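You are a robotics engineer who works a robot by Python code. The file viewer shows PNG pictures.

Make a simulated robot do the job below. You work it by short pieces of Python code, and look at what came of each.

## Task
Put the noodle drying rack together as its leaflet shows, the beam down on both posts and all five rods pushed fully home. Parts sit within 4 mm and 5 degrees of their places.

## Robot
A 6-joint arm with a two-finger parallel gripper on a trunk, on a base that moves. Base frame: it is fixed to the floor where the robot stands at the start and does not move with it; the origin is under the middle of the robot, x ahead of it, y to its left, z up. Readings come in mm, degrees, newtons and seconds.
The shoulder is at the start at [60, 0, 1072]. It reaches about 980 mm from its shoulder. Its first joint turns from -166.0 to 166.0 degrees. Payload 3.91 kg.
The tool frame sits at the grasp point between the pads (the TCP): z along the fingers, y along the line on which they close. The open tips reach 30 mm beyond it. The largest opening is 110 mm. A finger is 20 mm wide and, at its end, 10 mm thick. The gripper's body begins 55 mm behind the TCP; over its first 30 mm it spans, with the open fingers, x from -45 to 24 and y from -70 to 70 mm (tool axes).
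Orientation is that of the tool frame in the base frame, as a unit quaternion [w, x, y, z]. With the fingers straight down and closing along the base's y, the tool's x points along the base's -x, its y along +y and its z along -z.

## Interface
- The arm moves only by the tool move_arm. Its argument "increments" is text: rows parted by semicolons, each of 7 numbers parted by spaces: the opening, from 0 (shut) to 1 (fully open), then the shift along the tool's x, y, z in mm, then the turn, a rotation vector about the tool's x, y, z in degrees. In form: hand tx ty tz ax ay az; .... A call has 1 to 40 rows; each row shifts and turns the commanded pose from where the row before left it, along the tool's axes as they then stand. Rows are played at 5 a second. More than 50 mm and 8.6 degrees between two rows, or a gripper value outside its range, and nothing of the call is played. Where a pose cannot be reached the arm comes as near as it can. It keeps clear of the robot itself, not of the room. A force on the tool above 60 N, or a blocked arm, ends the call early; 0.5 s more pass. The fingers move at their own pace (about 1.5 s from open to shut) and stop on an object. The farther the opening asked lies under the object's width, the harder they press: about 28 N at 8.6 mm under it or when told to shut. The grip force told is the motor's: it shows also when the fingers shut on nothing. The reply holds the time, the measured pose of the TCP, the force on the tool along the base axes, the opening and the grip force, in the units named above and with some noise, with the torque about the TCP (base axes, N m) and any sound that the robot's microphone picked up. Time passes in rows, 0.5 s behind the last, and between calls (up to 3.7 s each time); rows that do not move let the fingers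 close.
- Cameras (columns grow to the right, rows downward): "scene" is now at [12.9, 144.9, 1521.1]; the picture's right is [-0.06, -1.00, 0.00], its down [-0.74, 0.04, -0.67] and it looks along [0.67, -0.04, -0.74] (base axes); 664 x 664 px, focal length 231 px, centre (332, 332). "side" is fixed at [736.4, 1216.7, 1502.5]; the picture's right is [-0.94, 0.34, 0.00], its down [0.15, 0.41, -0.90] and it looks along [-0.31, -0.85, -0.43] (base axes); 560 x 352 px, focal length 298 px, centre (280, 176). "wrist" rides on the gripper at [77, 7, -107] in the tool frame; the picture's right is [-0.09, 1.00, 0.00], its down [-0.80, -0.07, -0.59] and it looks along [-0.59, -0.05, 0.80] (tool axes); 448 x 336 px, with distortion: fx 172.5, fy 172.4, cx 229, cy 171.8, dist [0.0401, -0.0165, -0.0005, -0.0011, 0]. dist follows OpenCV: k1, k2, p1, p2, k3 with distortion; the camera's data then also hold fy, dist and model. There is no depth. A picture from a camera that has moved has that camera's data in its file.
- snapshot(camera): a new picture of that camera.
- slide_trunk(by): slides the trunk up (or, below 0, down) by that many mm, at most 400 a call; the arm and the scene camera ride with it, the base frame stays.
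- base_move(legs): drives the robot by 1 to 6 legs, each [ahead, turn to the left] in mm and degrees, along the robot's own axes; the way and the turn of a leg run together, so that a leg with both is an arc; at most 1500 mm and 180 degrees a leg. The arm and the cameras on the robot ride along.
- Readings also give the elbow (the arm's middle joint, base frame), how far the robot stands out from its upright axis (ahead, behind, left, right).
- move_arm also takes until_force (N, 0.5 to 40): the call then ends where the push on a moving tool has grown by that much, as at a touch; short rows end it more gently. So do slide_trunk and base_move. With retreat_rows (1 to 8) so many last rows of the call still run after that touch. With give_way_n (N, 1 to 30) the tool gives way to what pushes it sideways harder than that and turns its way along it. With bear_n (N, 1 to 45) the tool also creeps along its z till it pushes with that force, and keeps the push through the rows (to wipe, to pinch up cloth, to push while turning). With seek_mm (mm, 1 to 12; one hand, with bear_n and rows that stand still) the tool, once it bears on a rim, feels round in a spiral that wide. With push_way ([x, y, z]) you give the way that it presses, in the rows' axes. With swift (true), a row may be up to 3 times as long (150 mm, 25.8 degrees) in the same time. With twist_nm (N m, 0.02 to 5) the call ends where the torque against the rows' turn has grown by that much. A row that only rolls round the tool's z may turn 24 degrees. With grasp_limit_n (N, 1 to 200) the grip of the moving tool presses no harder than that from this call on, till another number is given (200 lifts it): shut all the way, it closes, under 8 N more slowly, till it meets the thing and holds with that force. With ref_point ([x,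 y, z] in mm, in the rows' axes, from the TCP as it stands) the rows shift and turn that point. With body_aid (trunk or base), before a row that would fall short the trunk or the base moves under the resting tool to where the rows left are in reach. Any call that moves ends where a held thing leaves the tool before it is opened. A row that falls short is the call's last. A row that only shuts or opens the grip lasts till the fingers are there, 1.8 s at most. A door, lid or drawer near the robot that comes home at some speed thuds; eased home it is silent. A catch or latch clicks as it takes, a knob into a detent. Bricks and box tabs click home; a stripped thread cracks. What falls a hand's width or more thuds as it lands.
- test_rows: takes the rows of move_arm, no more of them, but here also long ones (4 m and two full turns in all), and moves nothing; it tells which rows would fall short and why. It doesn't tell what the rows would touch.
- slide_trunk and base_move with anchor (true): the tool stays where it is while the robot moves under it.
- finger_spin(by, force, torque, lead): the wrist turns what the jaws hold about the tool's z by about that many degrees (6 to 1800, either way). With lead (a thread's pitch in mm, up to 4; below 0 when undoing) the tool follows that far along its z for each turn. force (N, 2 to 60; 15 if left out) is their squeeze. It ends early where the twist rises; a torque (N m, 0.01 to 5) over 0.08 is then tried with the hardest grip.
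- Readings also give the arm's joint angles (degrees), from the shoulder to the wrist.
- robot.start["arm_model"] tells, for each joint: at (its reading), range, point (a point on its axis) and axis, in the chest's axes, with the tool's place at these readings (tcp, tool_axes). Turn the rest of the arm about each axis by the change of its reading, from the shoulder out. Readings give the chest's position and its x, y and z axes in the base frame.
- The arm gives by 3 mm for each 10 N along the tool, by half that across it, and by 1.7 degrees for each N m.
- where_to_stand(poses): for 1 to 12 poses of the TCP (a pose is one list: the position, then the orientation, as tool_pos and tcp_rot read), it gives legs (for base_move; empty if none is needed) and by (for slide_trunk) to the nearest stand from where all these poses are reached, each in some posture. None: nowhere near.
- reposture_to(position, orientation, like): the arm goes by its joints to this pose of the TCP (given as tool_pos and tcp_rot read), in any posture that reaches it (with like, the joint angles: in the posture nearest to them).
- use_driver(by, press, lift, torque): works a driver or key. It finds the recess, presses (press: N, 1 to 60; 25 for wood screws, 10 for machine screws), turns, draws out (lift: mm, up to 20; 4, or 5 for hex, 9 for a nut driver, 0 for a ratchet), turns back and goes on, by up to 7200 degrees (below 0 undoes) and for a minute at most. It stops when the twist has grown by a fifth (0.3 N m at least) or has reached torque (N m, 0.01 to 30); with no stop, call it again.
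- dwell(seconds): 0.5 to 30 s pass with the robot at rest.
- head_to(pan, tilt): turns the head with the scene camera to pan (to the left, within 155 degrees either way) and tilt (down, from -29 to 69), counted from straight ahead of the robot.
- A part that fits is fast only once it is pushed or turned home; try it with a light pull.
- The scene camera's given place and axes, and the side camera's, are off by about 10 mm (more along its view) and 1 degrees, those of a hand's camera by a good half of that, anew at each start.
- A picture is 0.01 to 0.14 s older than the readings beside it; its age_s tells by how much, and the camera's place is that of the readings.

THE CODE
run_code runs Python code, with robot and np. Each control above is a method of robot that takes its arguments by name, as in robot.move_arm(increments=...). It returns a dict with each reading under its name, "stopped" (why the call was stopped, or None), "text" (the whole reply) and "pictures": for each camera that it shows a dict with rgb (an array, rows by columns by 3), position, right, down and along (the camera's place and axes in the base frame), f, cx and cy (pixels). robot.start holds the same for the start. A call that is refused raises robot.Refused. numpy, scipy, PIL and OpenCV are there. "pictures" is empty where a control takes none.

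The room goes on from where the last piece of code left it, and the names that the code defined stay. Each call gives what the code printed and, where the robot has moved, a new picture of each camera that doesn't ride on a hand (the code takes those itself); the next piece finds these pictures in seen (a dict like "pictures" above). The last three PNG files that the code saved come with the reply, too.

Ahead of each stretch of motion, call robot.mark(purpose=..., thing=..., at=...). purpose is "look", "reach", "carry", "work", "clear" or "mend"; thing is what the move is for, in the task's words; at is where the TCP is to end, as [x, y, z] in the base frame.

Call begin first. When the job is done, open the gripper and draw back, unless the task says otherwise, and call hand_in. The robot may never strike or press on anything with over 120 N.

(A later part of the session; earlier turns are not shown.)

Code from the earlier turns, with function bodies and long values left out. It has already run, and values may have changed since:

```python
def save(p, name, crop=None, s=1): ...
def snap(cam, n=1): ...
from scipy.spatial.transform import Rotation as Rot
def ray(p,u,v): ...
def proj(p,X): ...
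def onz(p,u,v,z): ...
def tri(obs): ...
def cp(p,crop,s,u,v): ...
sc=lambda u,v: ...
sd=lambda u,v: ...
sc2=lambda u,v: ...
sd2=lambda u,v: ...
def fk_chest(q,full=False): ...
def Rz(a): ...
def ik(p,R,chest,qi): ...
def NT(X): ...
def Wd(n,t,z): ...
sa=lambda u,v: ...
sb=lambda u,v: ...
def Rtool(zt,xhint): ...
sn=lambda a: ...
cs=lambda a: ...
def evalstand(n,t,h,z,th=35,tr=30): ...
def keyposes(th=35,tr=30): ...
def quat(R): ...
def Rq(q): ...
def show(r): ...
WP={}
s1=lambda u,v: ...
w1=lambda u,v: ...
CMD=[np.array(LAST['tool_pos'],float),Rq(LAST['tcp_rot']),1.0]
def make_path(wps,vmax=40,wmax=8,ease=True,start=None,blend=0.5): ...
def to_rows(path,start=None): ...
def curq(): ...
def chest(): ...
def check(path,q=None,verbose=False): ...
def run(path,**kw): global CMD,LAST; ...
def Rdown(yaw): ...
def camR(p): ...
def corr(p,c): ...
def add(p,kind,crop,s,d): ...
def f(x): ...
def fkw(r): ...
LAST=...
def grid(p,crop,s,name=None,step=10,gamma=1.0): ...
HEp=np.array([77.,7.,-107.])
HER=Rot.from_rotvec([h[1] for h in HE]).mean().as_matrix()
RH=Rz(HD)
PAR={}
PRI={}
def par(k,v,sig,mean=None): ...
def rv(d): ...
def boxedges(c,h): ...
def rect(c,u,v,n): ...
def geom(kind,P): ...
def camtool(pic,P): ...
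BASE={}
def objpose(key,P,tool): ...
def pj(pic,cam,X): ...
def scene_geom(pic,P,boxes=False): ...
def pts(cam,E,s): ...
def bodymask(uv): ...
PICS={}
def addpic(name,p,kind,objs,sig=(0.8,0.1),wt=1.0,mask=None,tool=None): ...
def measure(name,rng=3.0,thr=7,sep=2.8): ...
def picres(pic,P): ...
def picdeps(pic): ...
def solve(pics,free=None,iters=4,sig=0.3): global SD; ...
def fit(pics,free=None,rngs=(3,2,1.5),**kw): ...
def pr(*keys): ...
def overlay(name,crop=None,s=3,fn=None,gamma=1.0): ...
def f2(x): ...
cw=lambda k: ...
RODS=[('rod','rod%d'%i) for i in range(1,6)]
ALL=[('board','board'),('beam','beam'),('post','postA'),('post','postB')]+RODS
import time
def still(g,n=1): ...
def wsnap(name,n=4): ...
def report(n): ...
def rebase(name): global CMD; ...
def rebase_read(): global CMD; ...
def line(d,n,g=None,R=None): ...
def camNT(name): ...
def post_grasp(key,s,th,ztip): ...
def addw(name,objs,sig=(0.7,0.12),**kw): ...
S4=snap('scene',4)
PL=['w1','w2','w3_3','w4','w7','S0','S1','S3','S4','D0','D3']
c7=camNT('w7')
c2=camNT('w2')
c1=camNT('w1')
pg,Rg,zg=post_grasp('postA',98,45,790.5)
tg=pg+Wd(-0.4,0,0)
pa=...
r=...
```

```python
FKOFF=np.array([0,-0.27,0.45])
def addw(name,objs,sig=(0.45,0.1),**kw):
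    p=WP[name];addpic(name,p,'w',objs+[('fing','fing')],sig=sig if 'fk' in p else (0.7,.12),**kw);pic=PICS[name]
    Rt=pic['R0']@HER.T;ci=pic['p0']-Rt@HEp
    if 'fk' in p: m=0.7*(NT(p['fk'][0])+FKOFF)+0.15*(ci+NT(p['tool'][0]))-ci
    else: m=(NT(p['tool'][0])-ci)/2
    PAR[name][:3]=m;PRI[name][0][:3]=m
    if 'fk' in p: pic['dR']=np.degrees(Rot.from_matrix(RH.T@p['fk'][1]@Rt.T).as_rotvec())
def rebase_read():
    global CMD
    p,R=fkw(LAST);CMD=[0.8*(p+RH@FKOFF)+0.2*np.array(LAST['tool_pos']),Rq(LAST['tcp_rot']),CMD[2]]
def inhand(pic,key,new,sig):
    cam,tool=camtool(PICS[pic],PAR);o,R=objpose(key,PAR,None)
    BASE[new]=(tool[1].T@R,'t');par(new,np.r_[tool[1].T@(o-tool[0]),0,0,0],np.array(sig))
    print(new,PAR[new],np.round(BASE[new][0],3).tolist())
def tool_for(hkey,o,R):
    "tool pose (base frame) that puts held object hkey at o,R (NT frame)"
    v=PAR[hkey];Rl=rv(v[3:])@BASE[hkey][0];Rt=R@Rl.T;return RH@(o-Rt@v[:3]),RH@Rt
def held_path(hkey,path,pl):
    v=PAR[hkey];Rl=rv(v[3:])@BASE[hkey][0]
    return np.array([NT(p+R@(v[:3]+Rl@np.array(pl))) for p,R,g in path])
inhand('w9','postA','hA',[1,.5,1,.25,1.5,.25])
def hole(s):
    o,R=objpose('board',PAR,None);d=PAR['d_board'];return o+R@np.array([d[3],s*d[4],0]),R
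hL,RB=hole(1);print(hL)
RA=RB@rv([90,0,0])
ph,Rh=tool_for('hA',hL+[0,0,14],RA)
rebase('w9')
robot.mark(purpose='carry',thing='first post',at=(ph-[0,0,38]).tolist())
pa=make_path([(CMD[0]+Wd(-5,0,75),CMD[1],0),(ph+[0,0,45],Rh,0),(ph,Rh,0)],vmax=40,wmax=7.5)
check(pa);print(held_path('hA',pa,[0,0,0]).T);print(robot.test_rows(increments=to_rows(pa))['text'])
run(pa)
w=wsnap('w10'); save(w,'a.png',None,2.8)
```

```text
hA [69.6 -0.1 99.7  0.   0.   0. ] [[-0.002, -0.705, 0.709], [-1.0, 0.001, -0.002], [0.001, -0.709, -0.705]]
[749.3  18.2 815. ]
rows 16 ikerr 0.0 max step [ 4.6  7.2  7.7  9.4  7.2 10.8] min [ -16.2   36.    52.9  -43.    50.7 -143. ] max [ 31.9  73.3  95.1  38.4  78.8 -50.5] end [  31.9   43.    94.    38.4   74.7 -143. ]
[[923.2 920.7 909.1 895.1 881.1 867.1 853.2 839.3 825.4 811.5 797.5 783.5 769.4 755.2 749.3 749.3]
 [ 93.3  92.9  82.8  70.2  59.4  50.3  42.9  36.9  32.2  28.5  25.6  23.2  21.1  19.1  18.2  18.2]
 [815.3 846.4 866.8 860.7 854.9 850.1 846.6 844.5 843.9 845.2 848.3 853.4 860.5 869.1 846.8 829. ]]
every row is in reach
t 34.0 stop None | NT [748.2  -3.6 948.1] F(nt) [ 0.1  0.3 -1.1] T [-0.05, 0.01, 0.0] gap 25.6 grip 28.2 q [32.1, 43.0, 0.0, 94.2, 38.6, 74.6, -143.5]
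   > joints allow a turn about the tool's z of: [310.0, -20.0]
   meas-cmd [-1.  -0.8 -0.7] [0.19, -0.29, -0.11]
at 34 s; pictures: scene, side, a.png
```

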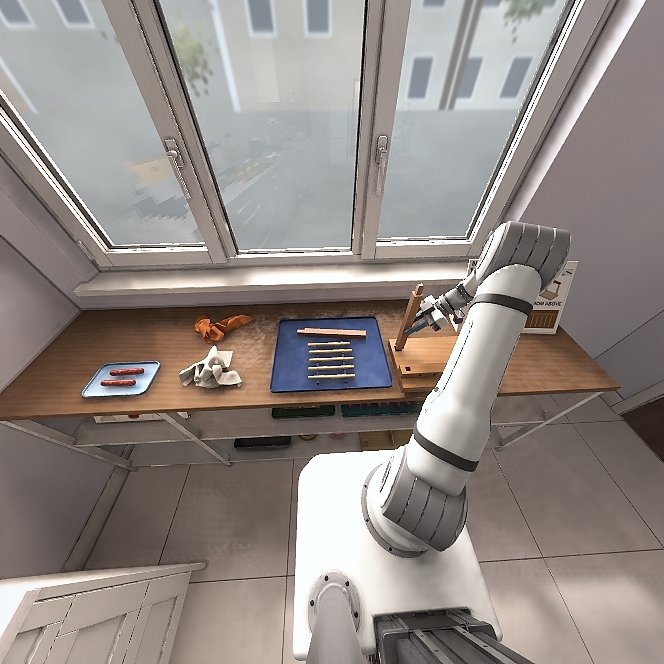

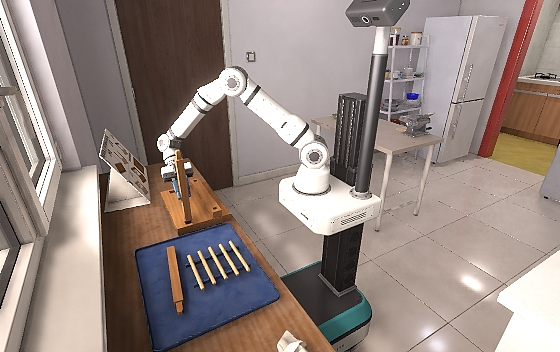

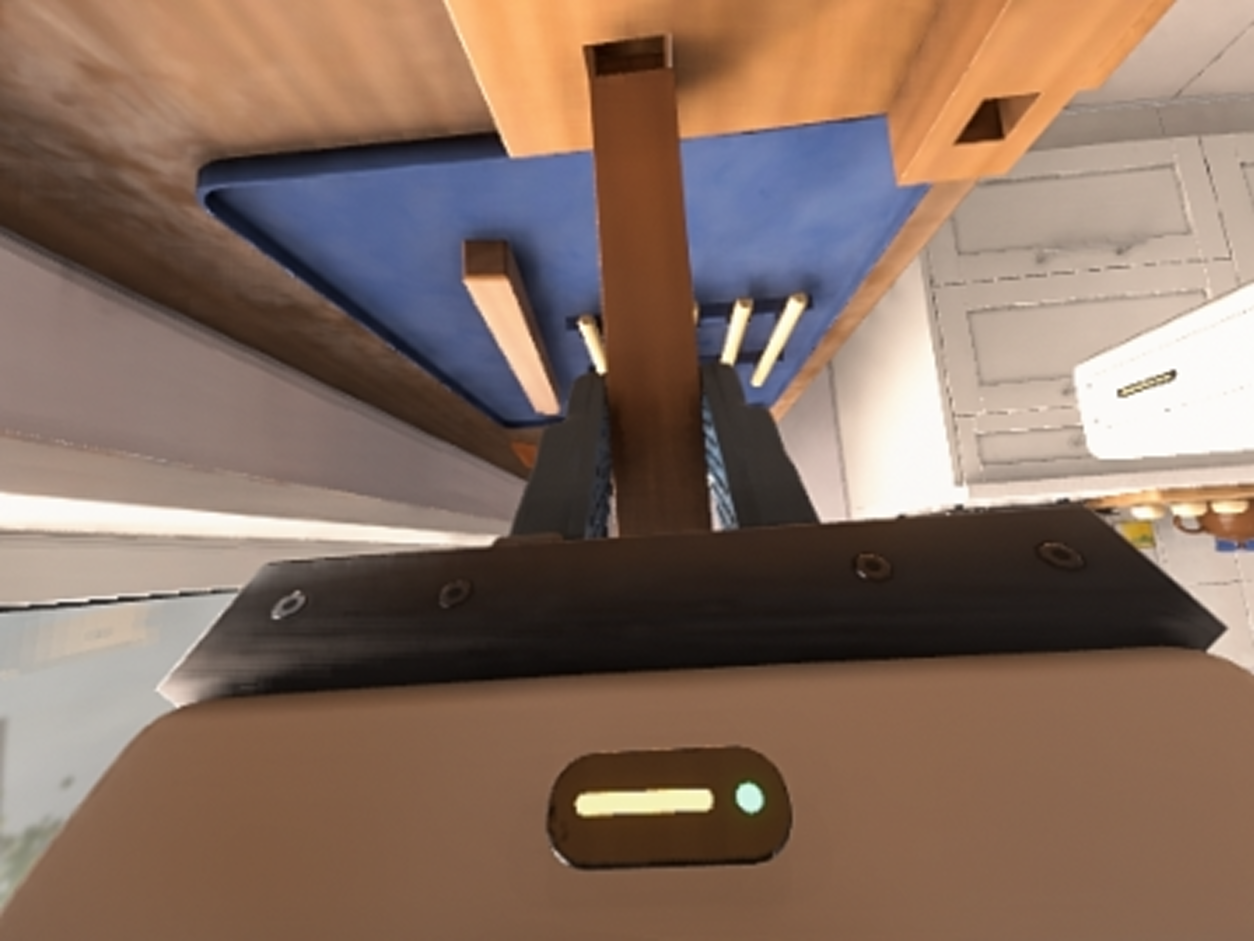

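```python
addw('w7',[('board','board'),('post','postA'),('post','postB')]+RODS);addw('w4',ALL)
addw('w8',[('post','postA'),('post','postB')]+RODS);addw('w9',[('post','hA'),('post','postB')]+RODS)
addw('w10',[('board','board'),('beam','beam2'),('post','hA'),('post','postB')]+RODS)
fit(['w10'],free=['w10'],rngs=(3,2))
S5=snap('scene',4);D5=snap('side',4)
PL=['w1','w2','w3_3','w4','w7','w8','w9','w10','S0','S1','S3','S4','D0','D3']
t0=time.time();fit(PL,rngs=(2,1.5));print(time.time()-t0)
pr('c_w','d_fing','hA','postB','d_post','board','d_board','beam2','d_beam')
for n in('w4','w7','w8','w9','w10'):report(n);print('   ',np.round(PAR[n][3:],2).tolist(),np.round(PICS[n]['dR'],2).tolist())
def held(pic,key):
    cam,tool=camtool(PICS[pic],PAR);return objpose(key,PAR,tool)
o,R=held('w10','hA');hL,RB=hole(1);RA=RB@rv([90,0,0])
print('end-hole',o-hL,'rot err',np.round(np.degrees(Rot.from_matrix(R@RA.T).as_rotvec()),2).tolist())
overlay('w10',(150,0,400,140),5,'a.png');save(WP['w10'],'b.png',(195,0,255,50),16)
```

```text
{'w10': (420, 0.22)}
{'w1': (672, 0.14), 'w2': (543, 0.14), 'w3_3': (848, 0.09), 'w4': (848, 0.12), 'w7': (338, 0.12), 'w8': (399, 0.13), 'w9': (345, 0.14), 'w10': (435, 0.11), 'S0': (255, 0.13), 'S1': (356, 0.22), 'S3': (316, 0.21), 'S4': (224, 0.16), 'D0': (289, 0.08), 'D3': (199, 0.1)}
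17.577131509780884
c_w      [-4.01, 5.48, 8.19, -0.04, -0.21, 0.38] +- [0.17, 0.41, 0.38, 0.08, 0.07, 0.05]
d_fing   [9.44, 29.79, 1.04] +- [0.34, 0.42, 0.13]
hA       [69.57, 0.07, 99.83, -0.08, -0.62, 0.1] +- [0.34, 0.15, 0.83, 0.19, 0.73, 0.19]
postB    [843.7, 129.69, 797.61, 0.06, 0.12, -7.25] +- [0.26, 0.4, 0.39, 0.08, 0.09, 0.09]
d_post   [25.81, 258.03, 15.88, 30.0] +- [0.07, 0.74, 0.91, 5.0]
board    [688.91, -126.27, 815.61, -0.01, 0.01, -0.23] +- [0.48, 0.5, 0.49, 0.09, 0.08, 0.09]
d_board  [219.88, 339.55, 30.0, 60.01, 144.66, 26.4] +- [0.4, 0.7, 1.0, 0.18, 0.33, 0.16]
beam2    [635.91, -125.7, 845.26, 0.06, 0.15, -0.16] +- [0.66, 0.67, 0.59, 0.15, 0.17, 0.2]
d_beam   [38.13, 339.72, 29.95, 145.05, 16.32] +- [0.13, 0.69, 0.47, 0.34, 0.17]
w4 true [865.2 281.9 849.5] | camimpl [-0.4  0.1  0. ] read [-0.1 -1.1 -0.1] fk [-0.   0.4 -0.4] cmd [ 2.3  1.1 -2.5]
    [-0.04, -0.03, -0.01] [0.1, -0.01, -0.08]
w7 true [932.4 214.7 867.9] | camimpl [ 0.  -0.7 -0.2] read [ 1.1 -0.6 -0.7] fk [-0.1  0.5 -0.5] cmd [ 0.8  0.4 -2.7]
    [-0.01, -0.02, -0.01] [0.12, -0.06, 0.06]
w8 true [934.3 212.7 827.4] | camimpl [-0.  -0.5  0.3] read [-0.6  0.   0.3] fk [ 0.2  0.3 -0.3] cmd [-0.3 -0.5  0.3]
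    [-0.05, -0.05, -0.05] [-0.04, -0.11, -0.03]
w9 true [933.9 212.7 818.4] | camimpl [-0.1 -1.5 -0. ] read [ 0.7  0.1 -1.5] fk [ 0.1  0.3 -0.5] cmd [-0.3 -0.5  0.3]
    [0.04, 0.02, 0.04] [0.09, -0.05, 0.06]
w10 true [748.5  -4.  947.7] | camimpl [ 0.5 -0.4 -1.4] read [-0.2  0.4  0.4] fk [0.  0.5 0. ] cmd [0.8 1.2 1.1]
    [-0.04, -0.06, -0.01] [0.08, -0.12, -0.02]
end-hole [-0.6 -1.  12.3] rot err [0.7, -0.09, -0.08]
at 34 s; pictures: a.png, b.png
```

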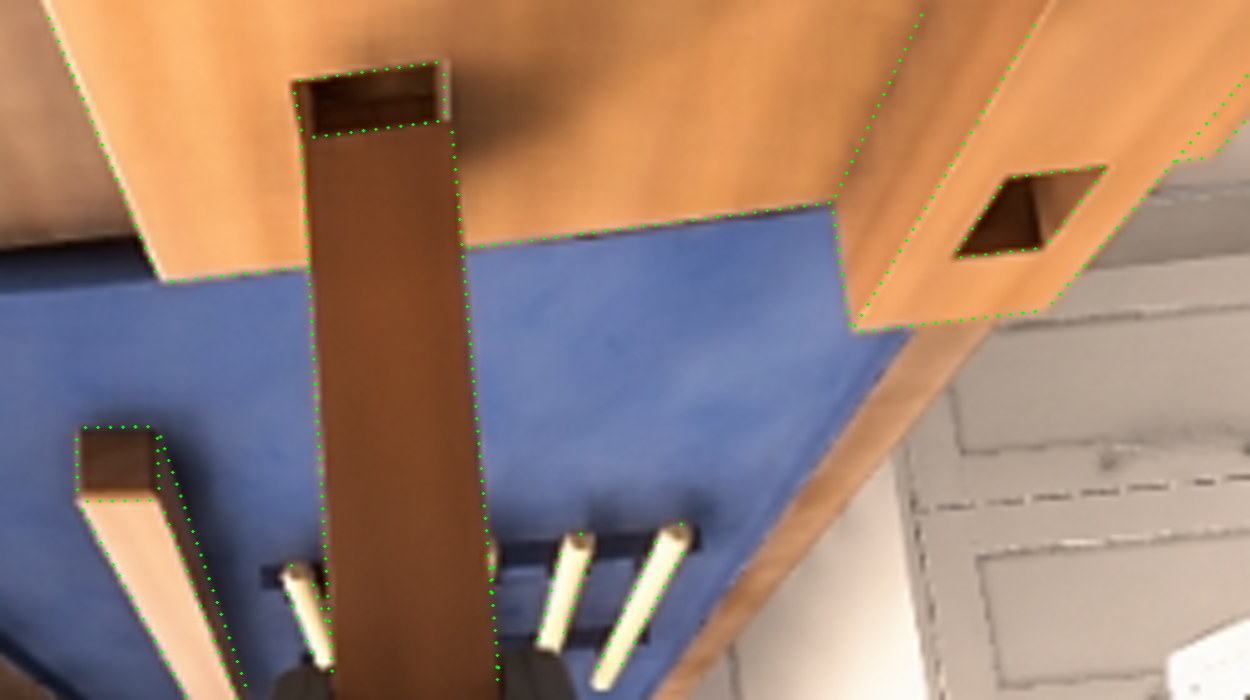

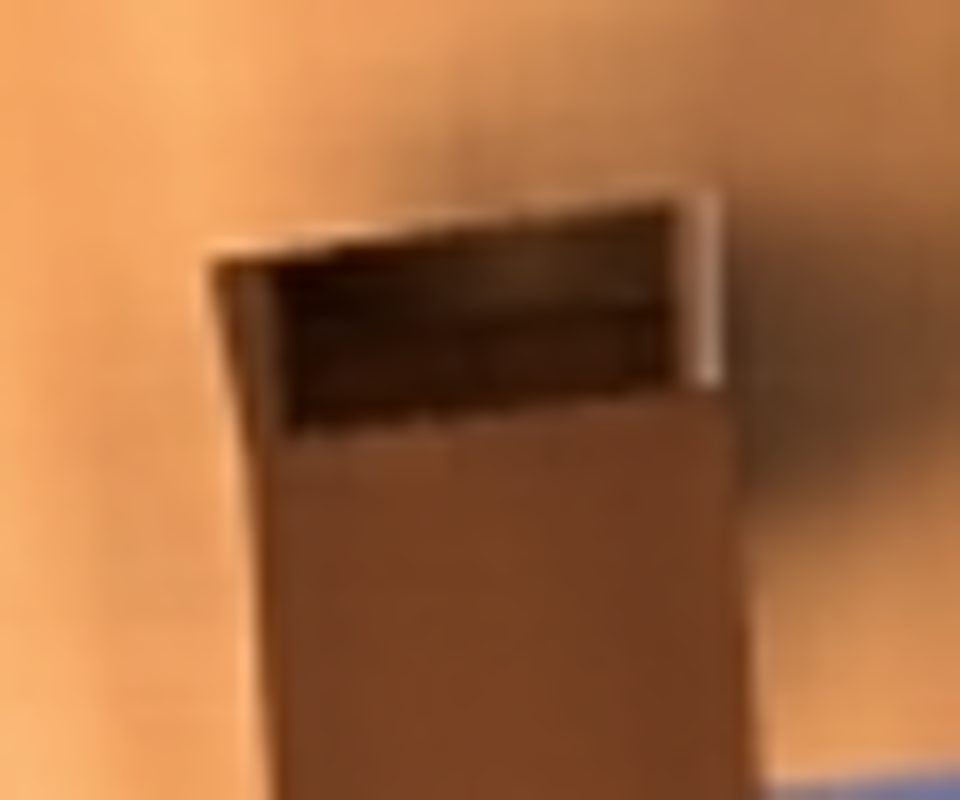

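```python
PAR['hA'][3:]=0;PRI['hA'][1][:]=[.6,.4,.6,.15,.15,.15]
fit(['w9','w10'],free=['w9','w10','hA'],rngs=(1.5,))
o,R=held('w10','hA');print('end-hole',o-hL,'rot err',np.round(np.degrees(Rot.from_matrix(R@RA.T).as_rotvec()),2).tolist())
c=camNT('w10')
a=[onz(c,195+u/16,v/16,hL[2]) for u,v in[(207,258),(722,188)]];b=[onz(c,195+u/16,v/16,o[2]) for u,v in[(268,440),(732,392)]]
print(np.round(a,2).tolist(),np.round(b,2).tolist(),np.round(np.mean(b,0)-np.mean(a,0),2).tolist(),hL)
```

```text
{'w9': (348, 0.14), 'w10': (438, 0.11)}
end-hole [-0.6 -1.1 12.4] rot err [0.09, -0.14, -0.07]
[[763.1, 4.73, 815.57], [735.13, 4.68, 815.57]] [[760.3, 4.01, 827.95], [735.52, 4.67, 827.95]] [-1.2, -0.37, 12.37] [749.5  18.1 815.6]
at 34 s; pictures: none, as the robot has not moved
```

```python
rebase('w10')
p0=CMD[0]+Wd(0.4,1.2,-4)
pa=[(p0,CMD[1],0)]+[(p0+[0,0,-z],CMD[1],0) for z in(4,7,10,13,17,21,25,29,33,36,39)]
r=run(pa,until_force=6)
w=wsnap('w11'); print(NT(w['fk'][0])+FKOFF, 'depth',NT(WP['w10']['fk'][0])[2]-NT(w['fk'][0])[2]-12.4); save(w,'a.png',(150,0,400,140),5)
```

```text
t 36.9 stop stopped in row 12: the force on the tool changed by as much as was asked; the commanded pose now lies on the row's line, as far along as the tool got | NT [749.7  -2.6 911.5] F(nt) [-0.5  1.1  1.6] T [0.12, 0.02, -0.02] gap 25.6 grip 27.6 q [31.9, 46.7, 0.0, 94.2, 39.4, 71.8, -145.9]
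   > joints allow a turn about the tool's z of: [310.0, -20.0]
   > stopped in row 12: the force on the tool changed by as much as was asked; the commanded pose now lies on the row's line, as far along as the tool got
[749.   -1.7 911.2] depth 24.614210384098307
at 37 s; pictures: scene, side, a.png
```

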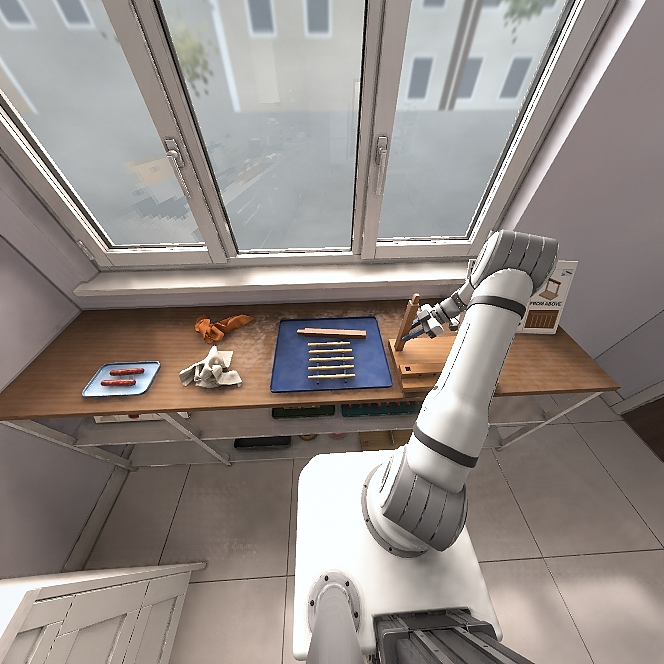

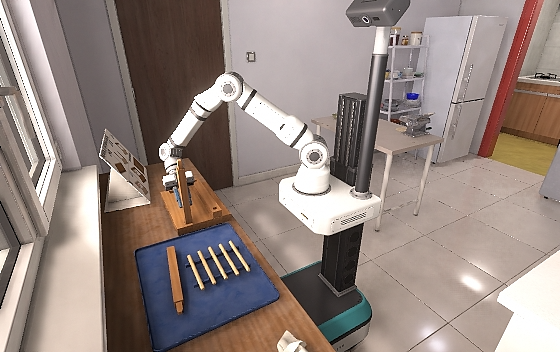

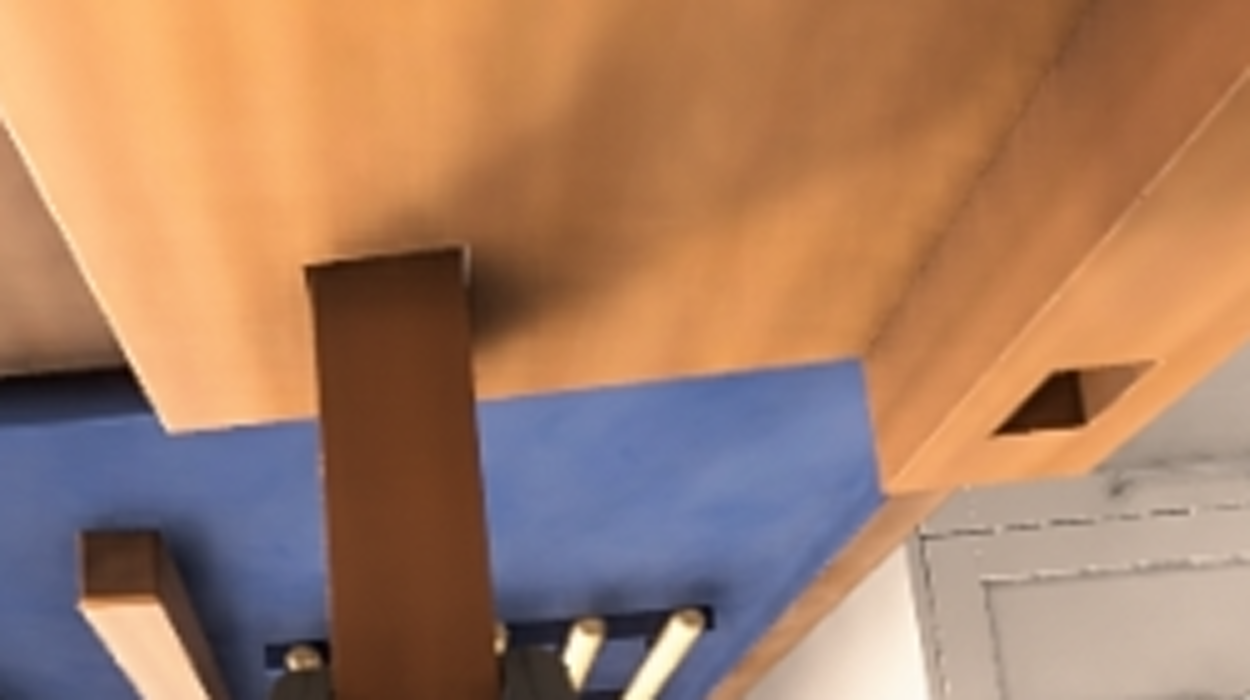

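```python
def onplane(c,u,v,ax,val):
    o,d=ray(c,u,v);return o+d*(val-o[ax])/d[ax]
c=camNT('w10');print('floor',onplane(c,195+560/16,312/16,1,32.4),onplane(c,195+285/16,350/16,0,763.1),onplane(c,195+675/16,300/16,0,735.1))
save(WP['w2'],'b.png',(165,28,200,68),20)
rebase_read()
robot.mark(purpose='work',thing='first post (press home)',at=(CMD[0]-[0,0,1]).tolist())
r=run(line([0,0,-9],6),until_force=16)
w=wsnap('w12'); print(NT(w['fk'][0])+FKOFF, 'depth',NT(WP['w10']['fk'][0])[2]-NT(w['fk'][0])[2]-12.4); save(w,'a.png',(150,0,400,140),5)
```

```text
floor [744.1  32.4 789.6] [763.1  41.7 778.9] [735.1  59.2 758.6]
t 38.7 stop stopped in row 6: the force on the tool changed by as much as was asked; the commanded pose now lies on the row's line, as far along as the tool got | NT [749.5  -3.  911.5] F(nt) [-0.6  1.7  1.2] T [0.14, 0.01, -0.04] gap 25.6 grip 28.6 q [32.1, 46.8, 0.0, 94.1, 39.5, 72.0, -146.1]
   > joints allow a turn about the tool's z of: [310.0, -20.0]
   > stopped in row 6: the force on the tool changed by as much as was asked; the commanded pose now lies on the row's line, as far along as the tool got
[748.7  -3.2 911. ] depth 24.783342837651936
at 39 s; pictures: scene, side, b.png, a.png
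```

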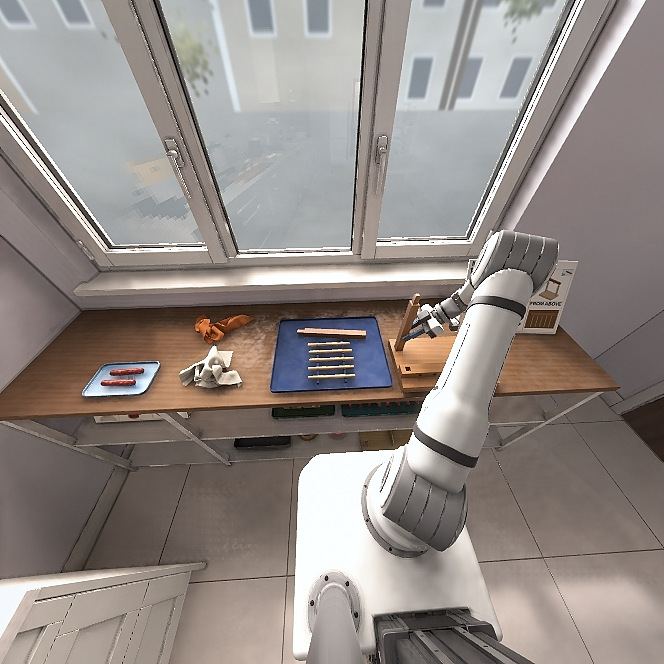

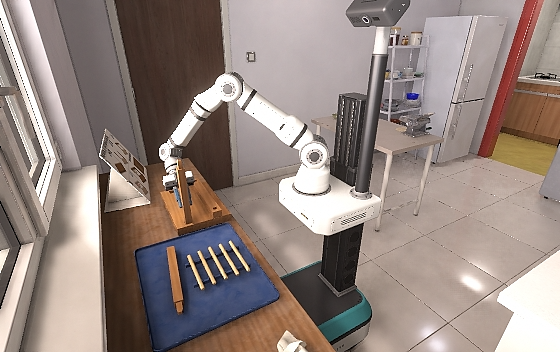

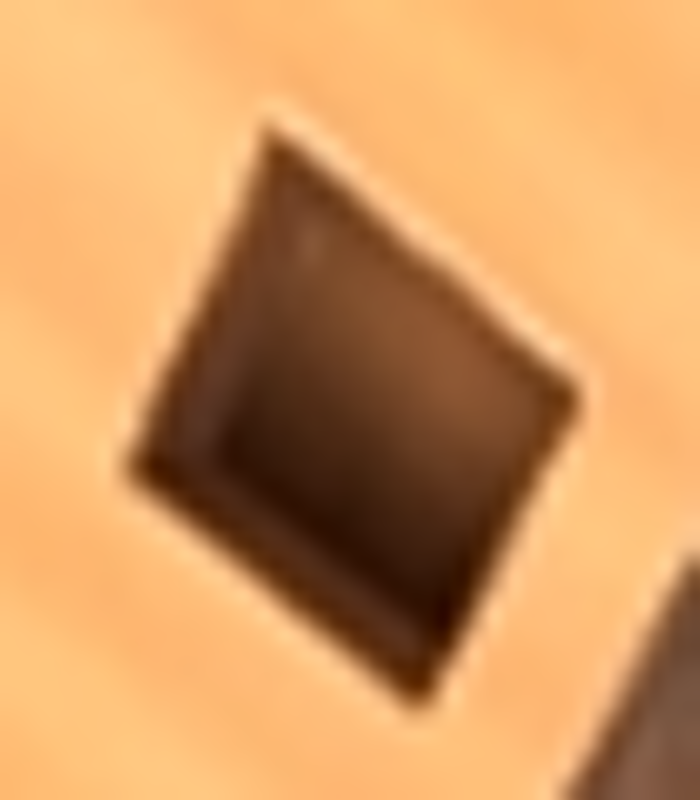

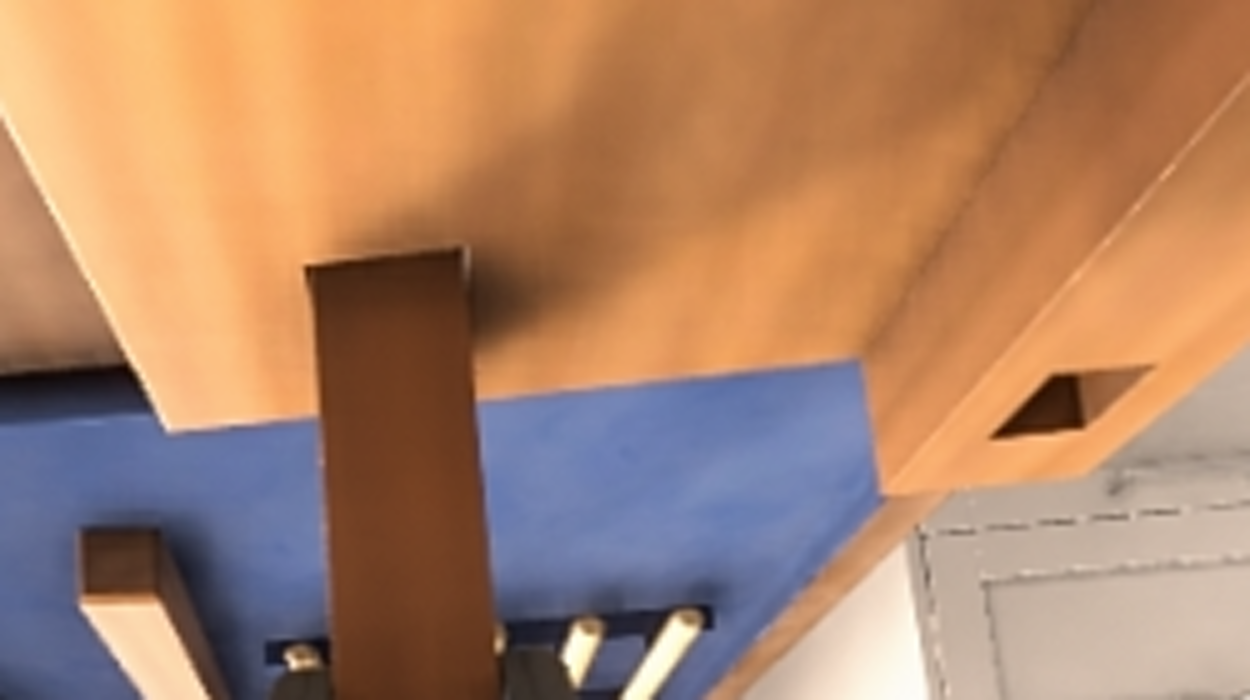

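```python
rebase_read()
z0=NT(fkw(LAST)[0])[2]
r=run(line([0,0,3.0],3),until_force=7)
print('rise',NT(fkw(LAST)[0])[2]-z0)
```

```text
t 39.6 stop None | NT [748.7  -3.5 912.8] F(nt) [-0.1 -1.4 -1.9] T [0.03, 0.03, 0.0] gap 25.6 grip 28.1 q [31.9, 46.5, 0.0, 94.2, 39.4, 71.9, -145.9]
   > joints allow a turn about the tool's z of: [310.0, -20.0]
   meas-cmd [-0.2 -0.3 -1.3] [-0.18, -0.01, 0.07]
rise 2.008865077473274
at 40 s; pictures: scene, side
```

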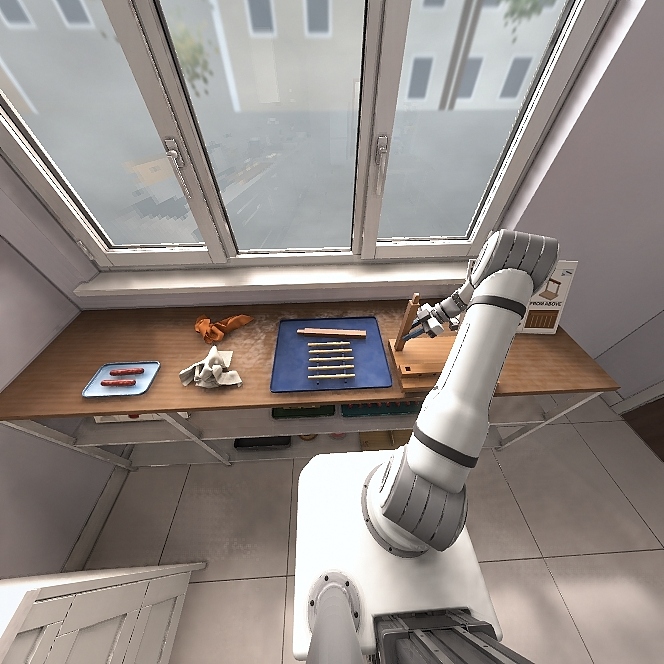

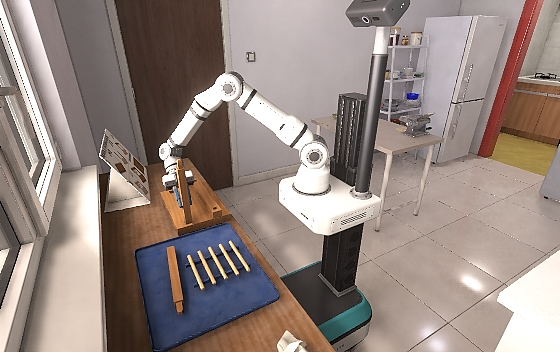

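```python
rebase_read()
pa=line([0,0,-9.0],5); pa+= [pa[-1],pa[-1]]
r=run(pa)
w=wsnap('w13'); print(NT(w['fk'][0])+FKOFF, 'depth',NT(WP['w10']['fk'][0])[2]-NT(w['fk'][0])[2]-12.4); save(w,'a.png',(150,0,400,140),5)
```

```text
t 41.0 stop None | NT [747.9  -3.4 909.9] F(nt) [-0.7  4.1 18.9] T [0.38, 0.05, 0.0] gap 25.6 grip 28.2 q [32.1, 47.2, 0.0, 93.6, 39.6, 72.5, -146.2]
   > mean force: [-0.64, 3.3, 18.47]
   > joints allow a turn about the tool's z of: [310.0, -20.0]
   meas-cmd [-1.4 -1.1  5.9] [0.61, -0.1, -0.1]
[749.8  -4.1 910.2] depth 25.62683085388344
at 41 s; pictures: scene, side, a.png
```

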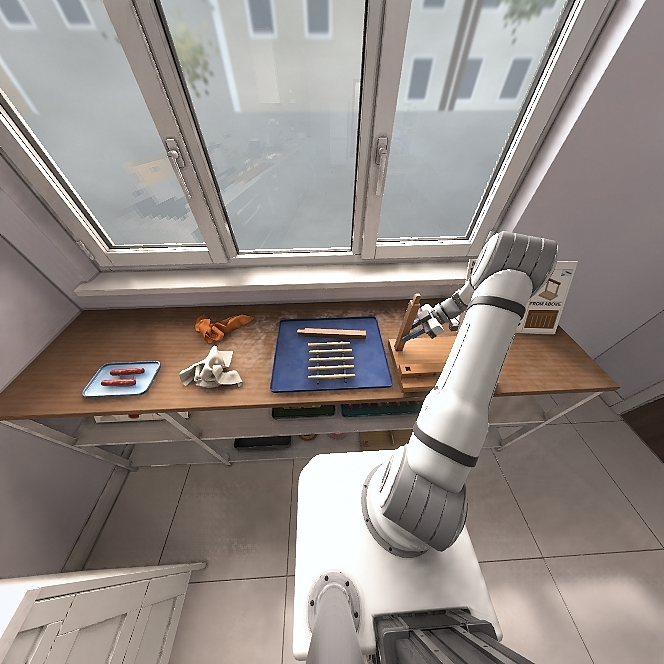

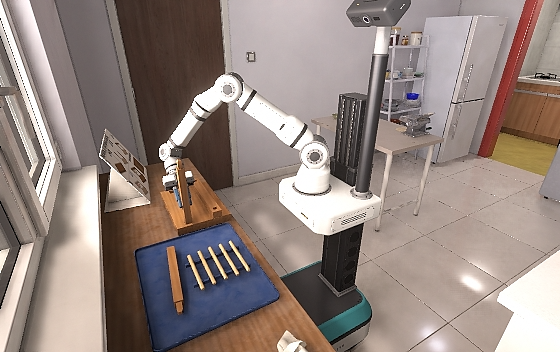

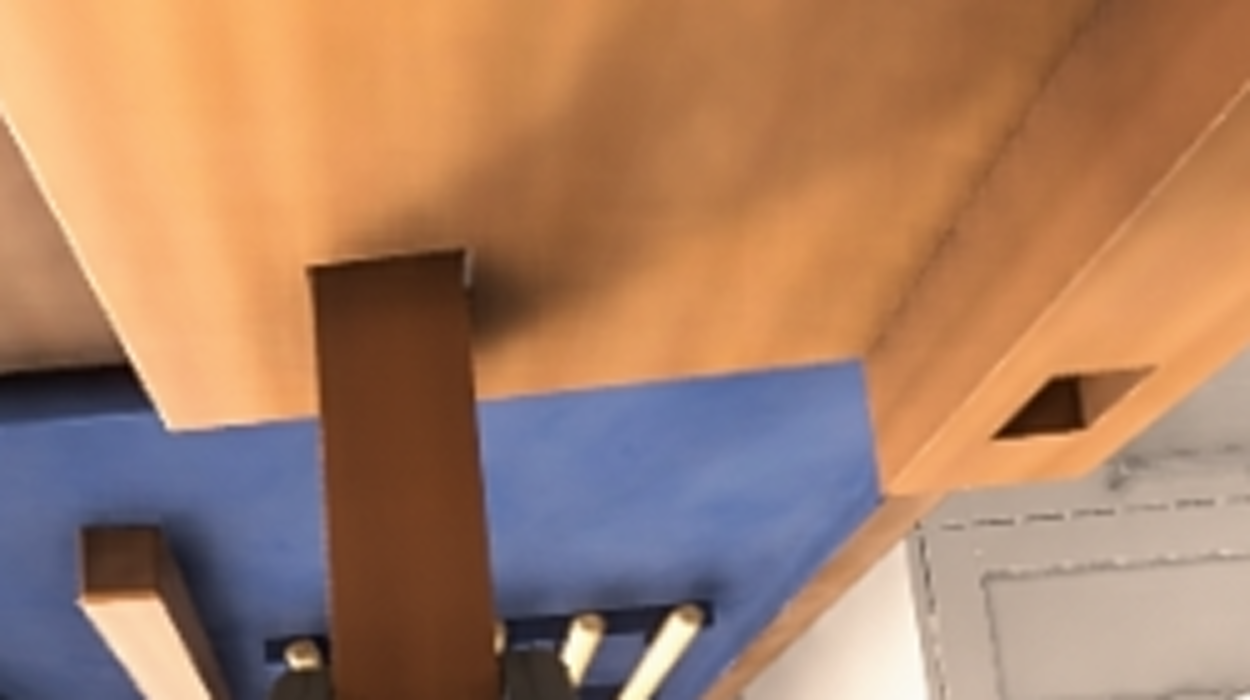

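```python
pa=line([0,0,-3.5],2); pa+=[pa[-1]]
r=run(pa)
pa=line([0,0,12.3],4); pa+=[pa[-1],pa[-1],pa[-1]]
r=run(pa); print(NT(fkw(LAST)[0])+FKOFF)
```

```text
t 41.8 stop None | NT [749.3  -2.8 910.2] F(nt) [ 1.   3.2 21.7] T [0.29, 0.12, 0.05] gap 25.9 grip 28.2 q [32.1, 47.3, 0.0, 93.5, 39.5, 72.4, -146.2]
   > joints allow a turn about the tool's z of: [310.0, -20.0]
   meas-cmd [ 0.  -0.6  9.7] [0.54, -0.08, 0.08]
t 43.3 stop None | NT [750.5  -2.6 914.6] F(nt) [-1.3  0.3 -1.1] T [0.0, 0.11, 0.08] gap 25.5 grip 27.8 q [31.9, 46.6, 0.0, 93.8, 39.1, 72.2, -145.5]
   > mean force: [-1.35, 1.18, -0.88]
   > joints allow a turn about the tool's z of: [310.0, -20.0]
   meas-cmd [ 1.2 -0.4  1.8] [-0.14, 0.16, 0.07]
[750.   -3.4 913.8]
at 43 s; pictures: scene, side
```

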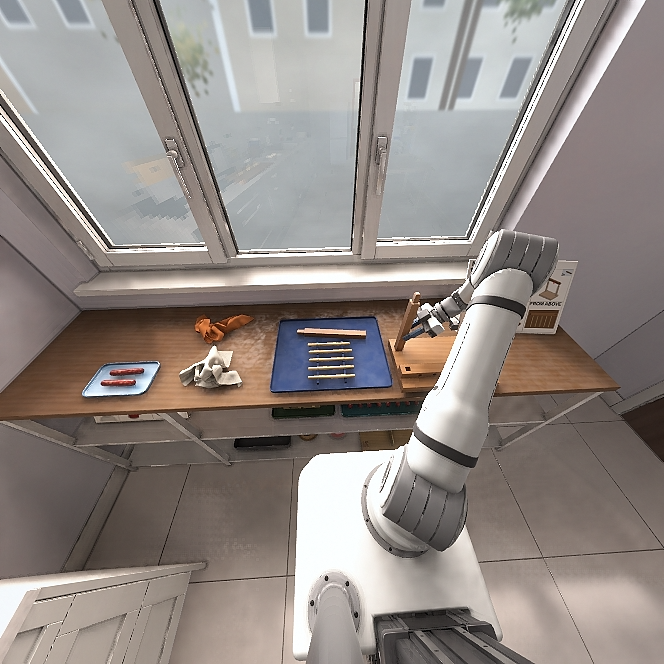

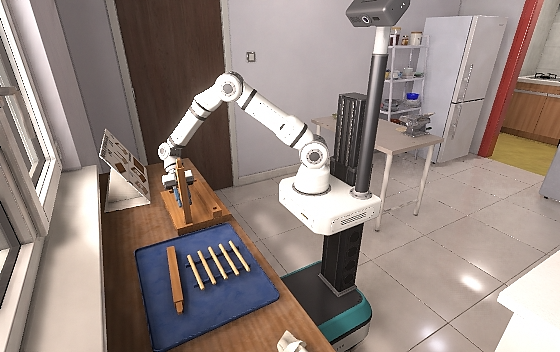

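```python
def boxpts(c,h,R=np.eye(3),step=10):
    ax=[np.linspace(-x,x,max(2,int(2*x/step)+1)) for x in h];G=np.stack(np.meshgrid(*ax,indexing='ij'),-1).reshape(-1,3)
    G=G[(np.abs(np.abs(G)-h)<1e-6).any(1)];return G@R.T+c
def sdbox(X,c,h):
    q=np.abs(X-c)-h;return np.linalg.norm(np.maximum(q,0),axis=1)+np.minimum(q.max(1),0)
def sdcap(X,a,b,r):
    t=np.clip((X-a)@(b-a)/((b-a)@(b-a)),0,1);return np.linalg.norm(X-a-np.outer(t,b-a),axis=1)-r
OBST={'sill':boxpts([1100,100,905],np.array([50,700,18]),step=25),
 'leaflet':np.array([[862+148*s,-283-t,778+265*s] for s in np.linspace(0,1,15) for t in np.linspace(0,400,20)]),
 'board':boxpts([689,-126,800],np.array([110,170,15.5]),step=15)}
def clearance(path,keys=None,q=None,sub=2,skipf=False):
    q=curq() if q is None else q;ch=chest();res={};prev=tuple(CMD);P=[]
    for cur in path:
        for s in np.arange(1,sub+1)/sub:
            P.append((prev[0]+(cur[0]-prev[0])*s,prev[1]@Rot.from_rotvec(Rot.from_matrix(prev[1].T@cur[1]).as_rotvec()*s).as_matrix(),prev[2]+(cur[2]-prev[2])*s))
        prev=cur
    for i,(p,R,g) in enumerate(P):
        q,e=ik(p,R,ch,q);_,_,J=fk_chest(q,True);J=[NT(Rz(ch[3])@j+ch[:3]) for j in J];pn,Rn=NT(p),RH.T@R
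        for k in (keys or OBST):
            X=OBST[k];Xt=(X-pn)@Rn;gp=max(g*110,10)/2
            d={'fing':min(sdbox(Xt,np.array([0,s*(gp+7),-12.5]),np.array([11,7,42.5])).min() for s in(-1,1)),
               'body':sdbox(Xt,np.array([-8,0,-97]),np.array([38,75,42])).min(),'cam':sdbox(Xt,np.array([68,4,-110]),np.array([32,28,28])).min(),
               'wrist':sdcap(Xt,np.array([0,0,-150.]),np.array([0,0,-205.]),65).min(),'fore':sdcap(X,J[4],J[2],58).min()}
            for a,v in d.items():
                if (k,a) not in res or v<res[k,a][0]: res[k,a]=(round(float(v)),round((i+1)/sub,1))
    print('clear',{k:v for k,v in res.items() if v[0]<45})
OBST['postL']=boxpts([749.3,18.4,935],np.array([13,13,145]))
OBST['beam']=boxpts([636,-126,830],np.array([19,170,15]))
rebase_read()
robot.mark(purpose='carry',thing='first post',at=(CMD[0]-[0,0,3]).tolist())
r=run(line(Wd(-0.8,0.5,-6),4),until_force=3.5)
rebase_read();print(NT(CMD[0]))
pg,Rg,zg=post_grasp('postB',98,45,788.5);print(NT(pg),zg)
R0_=CMD[1]
def slerp(A,B,s): return A@Rot.from_rotvec(Rot.from_matrix(A.T@B).as_rotvec()*s).as_matrix()
CMD[2]=0.5
pa=make_path([(CMD[0]+Wd(0,-62,25),R0_,0.5),(Wd(625,-55,960),slerp(R0_,Rg,0.25),0.5),(Wd(640,150,940),slerp(R0_,Rg,0.65),0.42),(pg+Wd(-15,0,80),Rg,0.4),(pg+[0,0,42],Rg,0.38)])
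check(pa);clearance(pa);CMD[2]=0
```

```text
t 44.7 stop stopped in row 4: the force on the tool changed by as much as was asked; the commanded pose now lies on the row's line, as far along as the tool got | NT [748.3  -1.9 909.3] F(nt) [-0.2  0.7  0.9] T [0.06, 0.04, -0.02] gap 25.5 grip 27.8 q [31.9, 46.9, 0.0, 94.0, 39.3, 71.8, -145.9]
   > joints allow a turn about the tool's z of: [310.0, -20.0]
   > stopped in row 4: the force on the tool changed by as much as was asked; the commanded pose now lies on the row's line, as far along as the tool got
[749.1  -2.6 909.8]
[858.5 245.9 816.8] 27.114813641810542
rows 18 ikerr 0.0 max step [ 8.8  6.7 10.5 11.5  8.3 18.8] min [ -20.7   18.1   73.2  -40.5   34.1 -145.9] max [ 37.7  60.8 129.   39.3  76.5 -41.3] end [-20.5  60.8  73.2 -40.5  75.1 -41.3]
clear {('postL', 'fing'): (14, 0.5), ('postL', 'body'): (22, 0.5), ('postL', 'wrist'): (38, 8.0)}
at 45 s; pictures: scene, side
```

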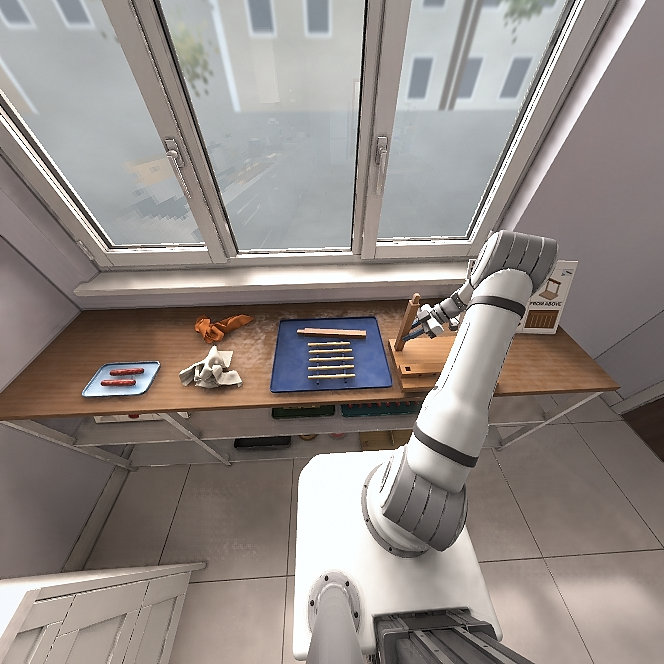

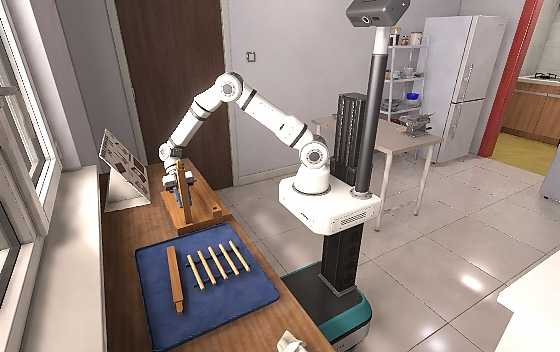

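```python
robot.mark(purpose='clear',thing='first post',at=(CMD[0]+Wd(0,-62,25)).tolist())
run(still(0.5,1)); w=wsnap('w14'); save(w,'b.png',(150,0,400,200),4)
robot.mark(purpose='reach',thing='second post',at=pg.tolist())
run(pa)
w=wsnap('w15'); save(w,'a.png',None,2.8)
```

```text
t 46.0 stop None | NT [748.1  -2.1 909.1] F(nt) [-0.1  0.1 -0.1] T [0.03, 0.03, -0.01] gap 54.5 grip 0.0 q [32.0, 46.8, 0.0, 94.2, 39.2, 71.7, -146.0]
   > mean force: [0.08, 0.34, 0.13]
   > joints allow a turn about the tool's z of: [310.0, -20.0]
   meas-cmd [-1.   0.5 -0.7] [0.0, 0.0, 0.0]
t 50.4 stop None | NT [858.7 246.5 856. ] F(nt) [-1.  -0.1  0.2] T [-0.03, -0.0, -0.01] gap 41.1 grip 0.1 q [-20.6, 61.1, 0.0, 73.0, -40.5, 75.1, -41.1]
   > joints allow a turn about the tool's z of: [210.0, -130.0]
   meas-cmd [ 0.2  0.6 -2.8] [0.01, 0.08, -0.2]
at 50 s; pictures: scene, side, b.png, a.png
```

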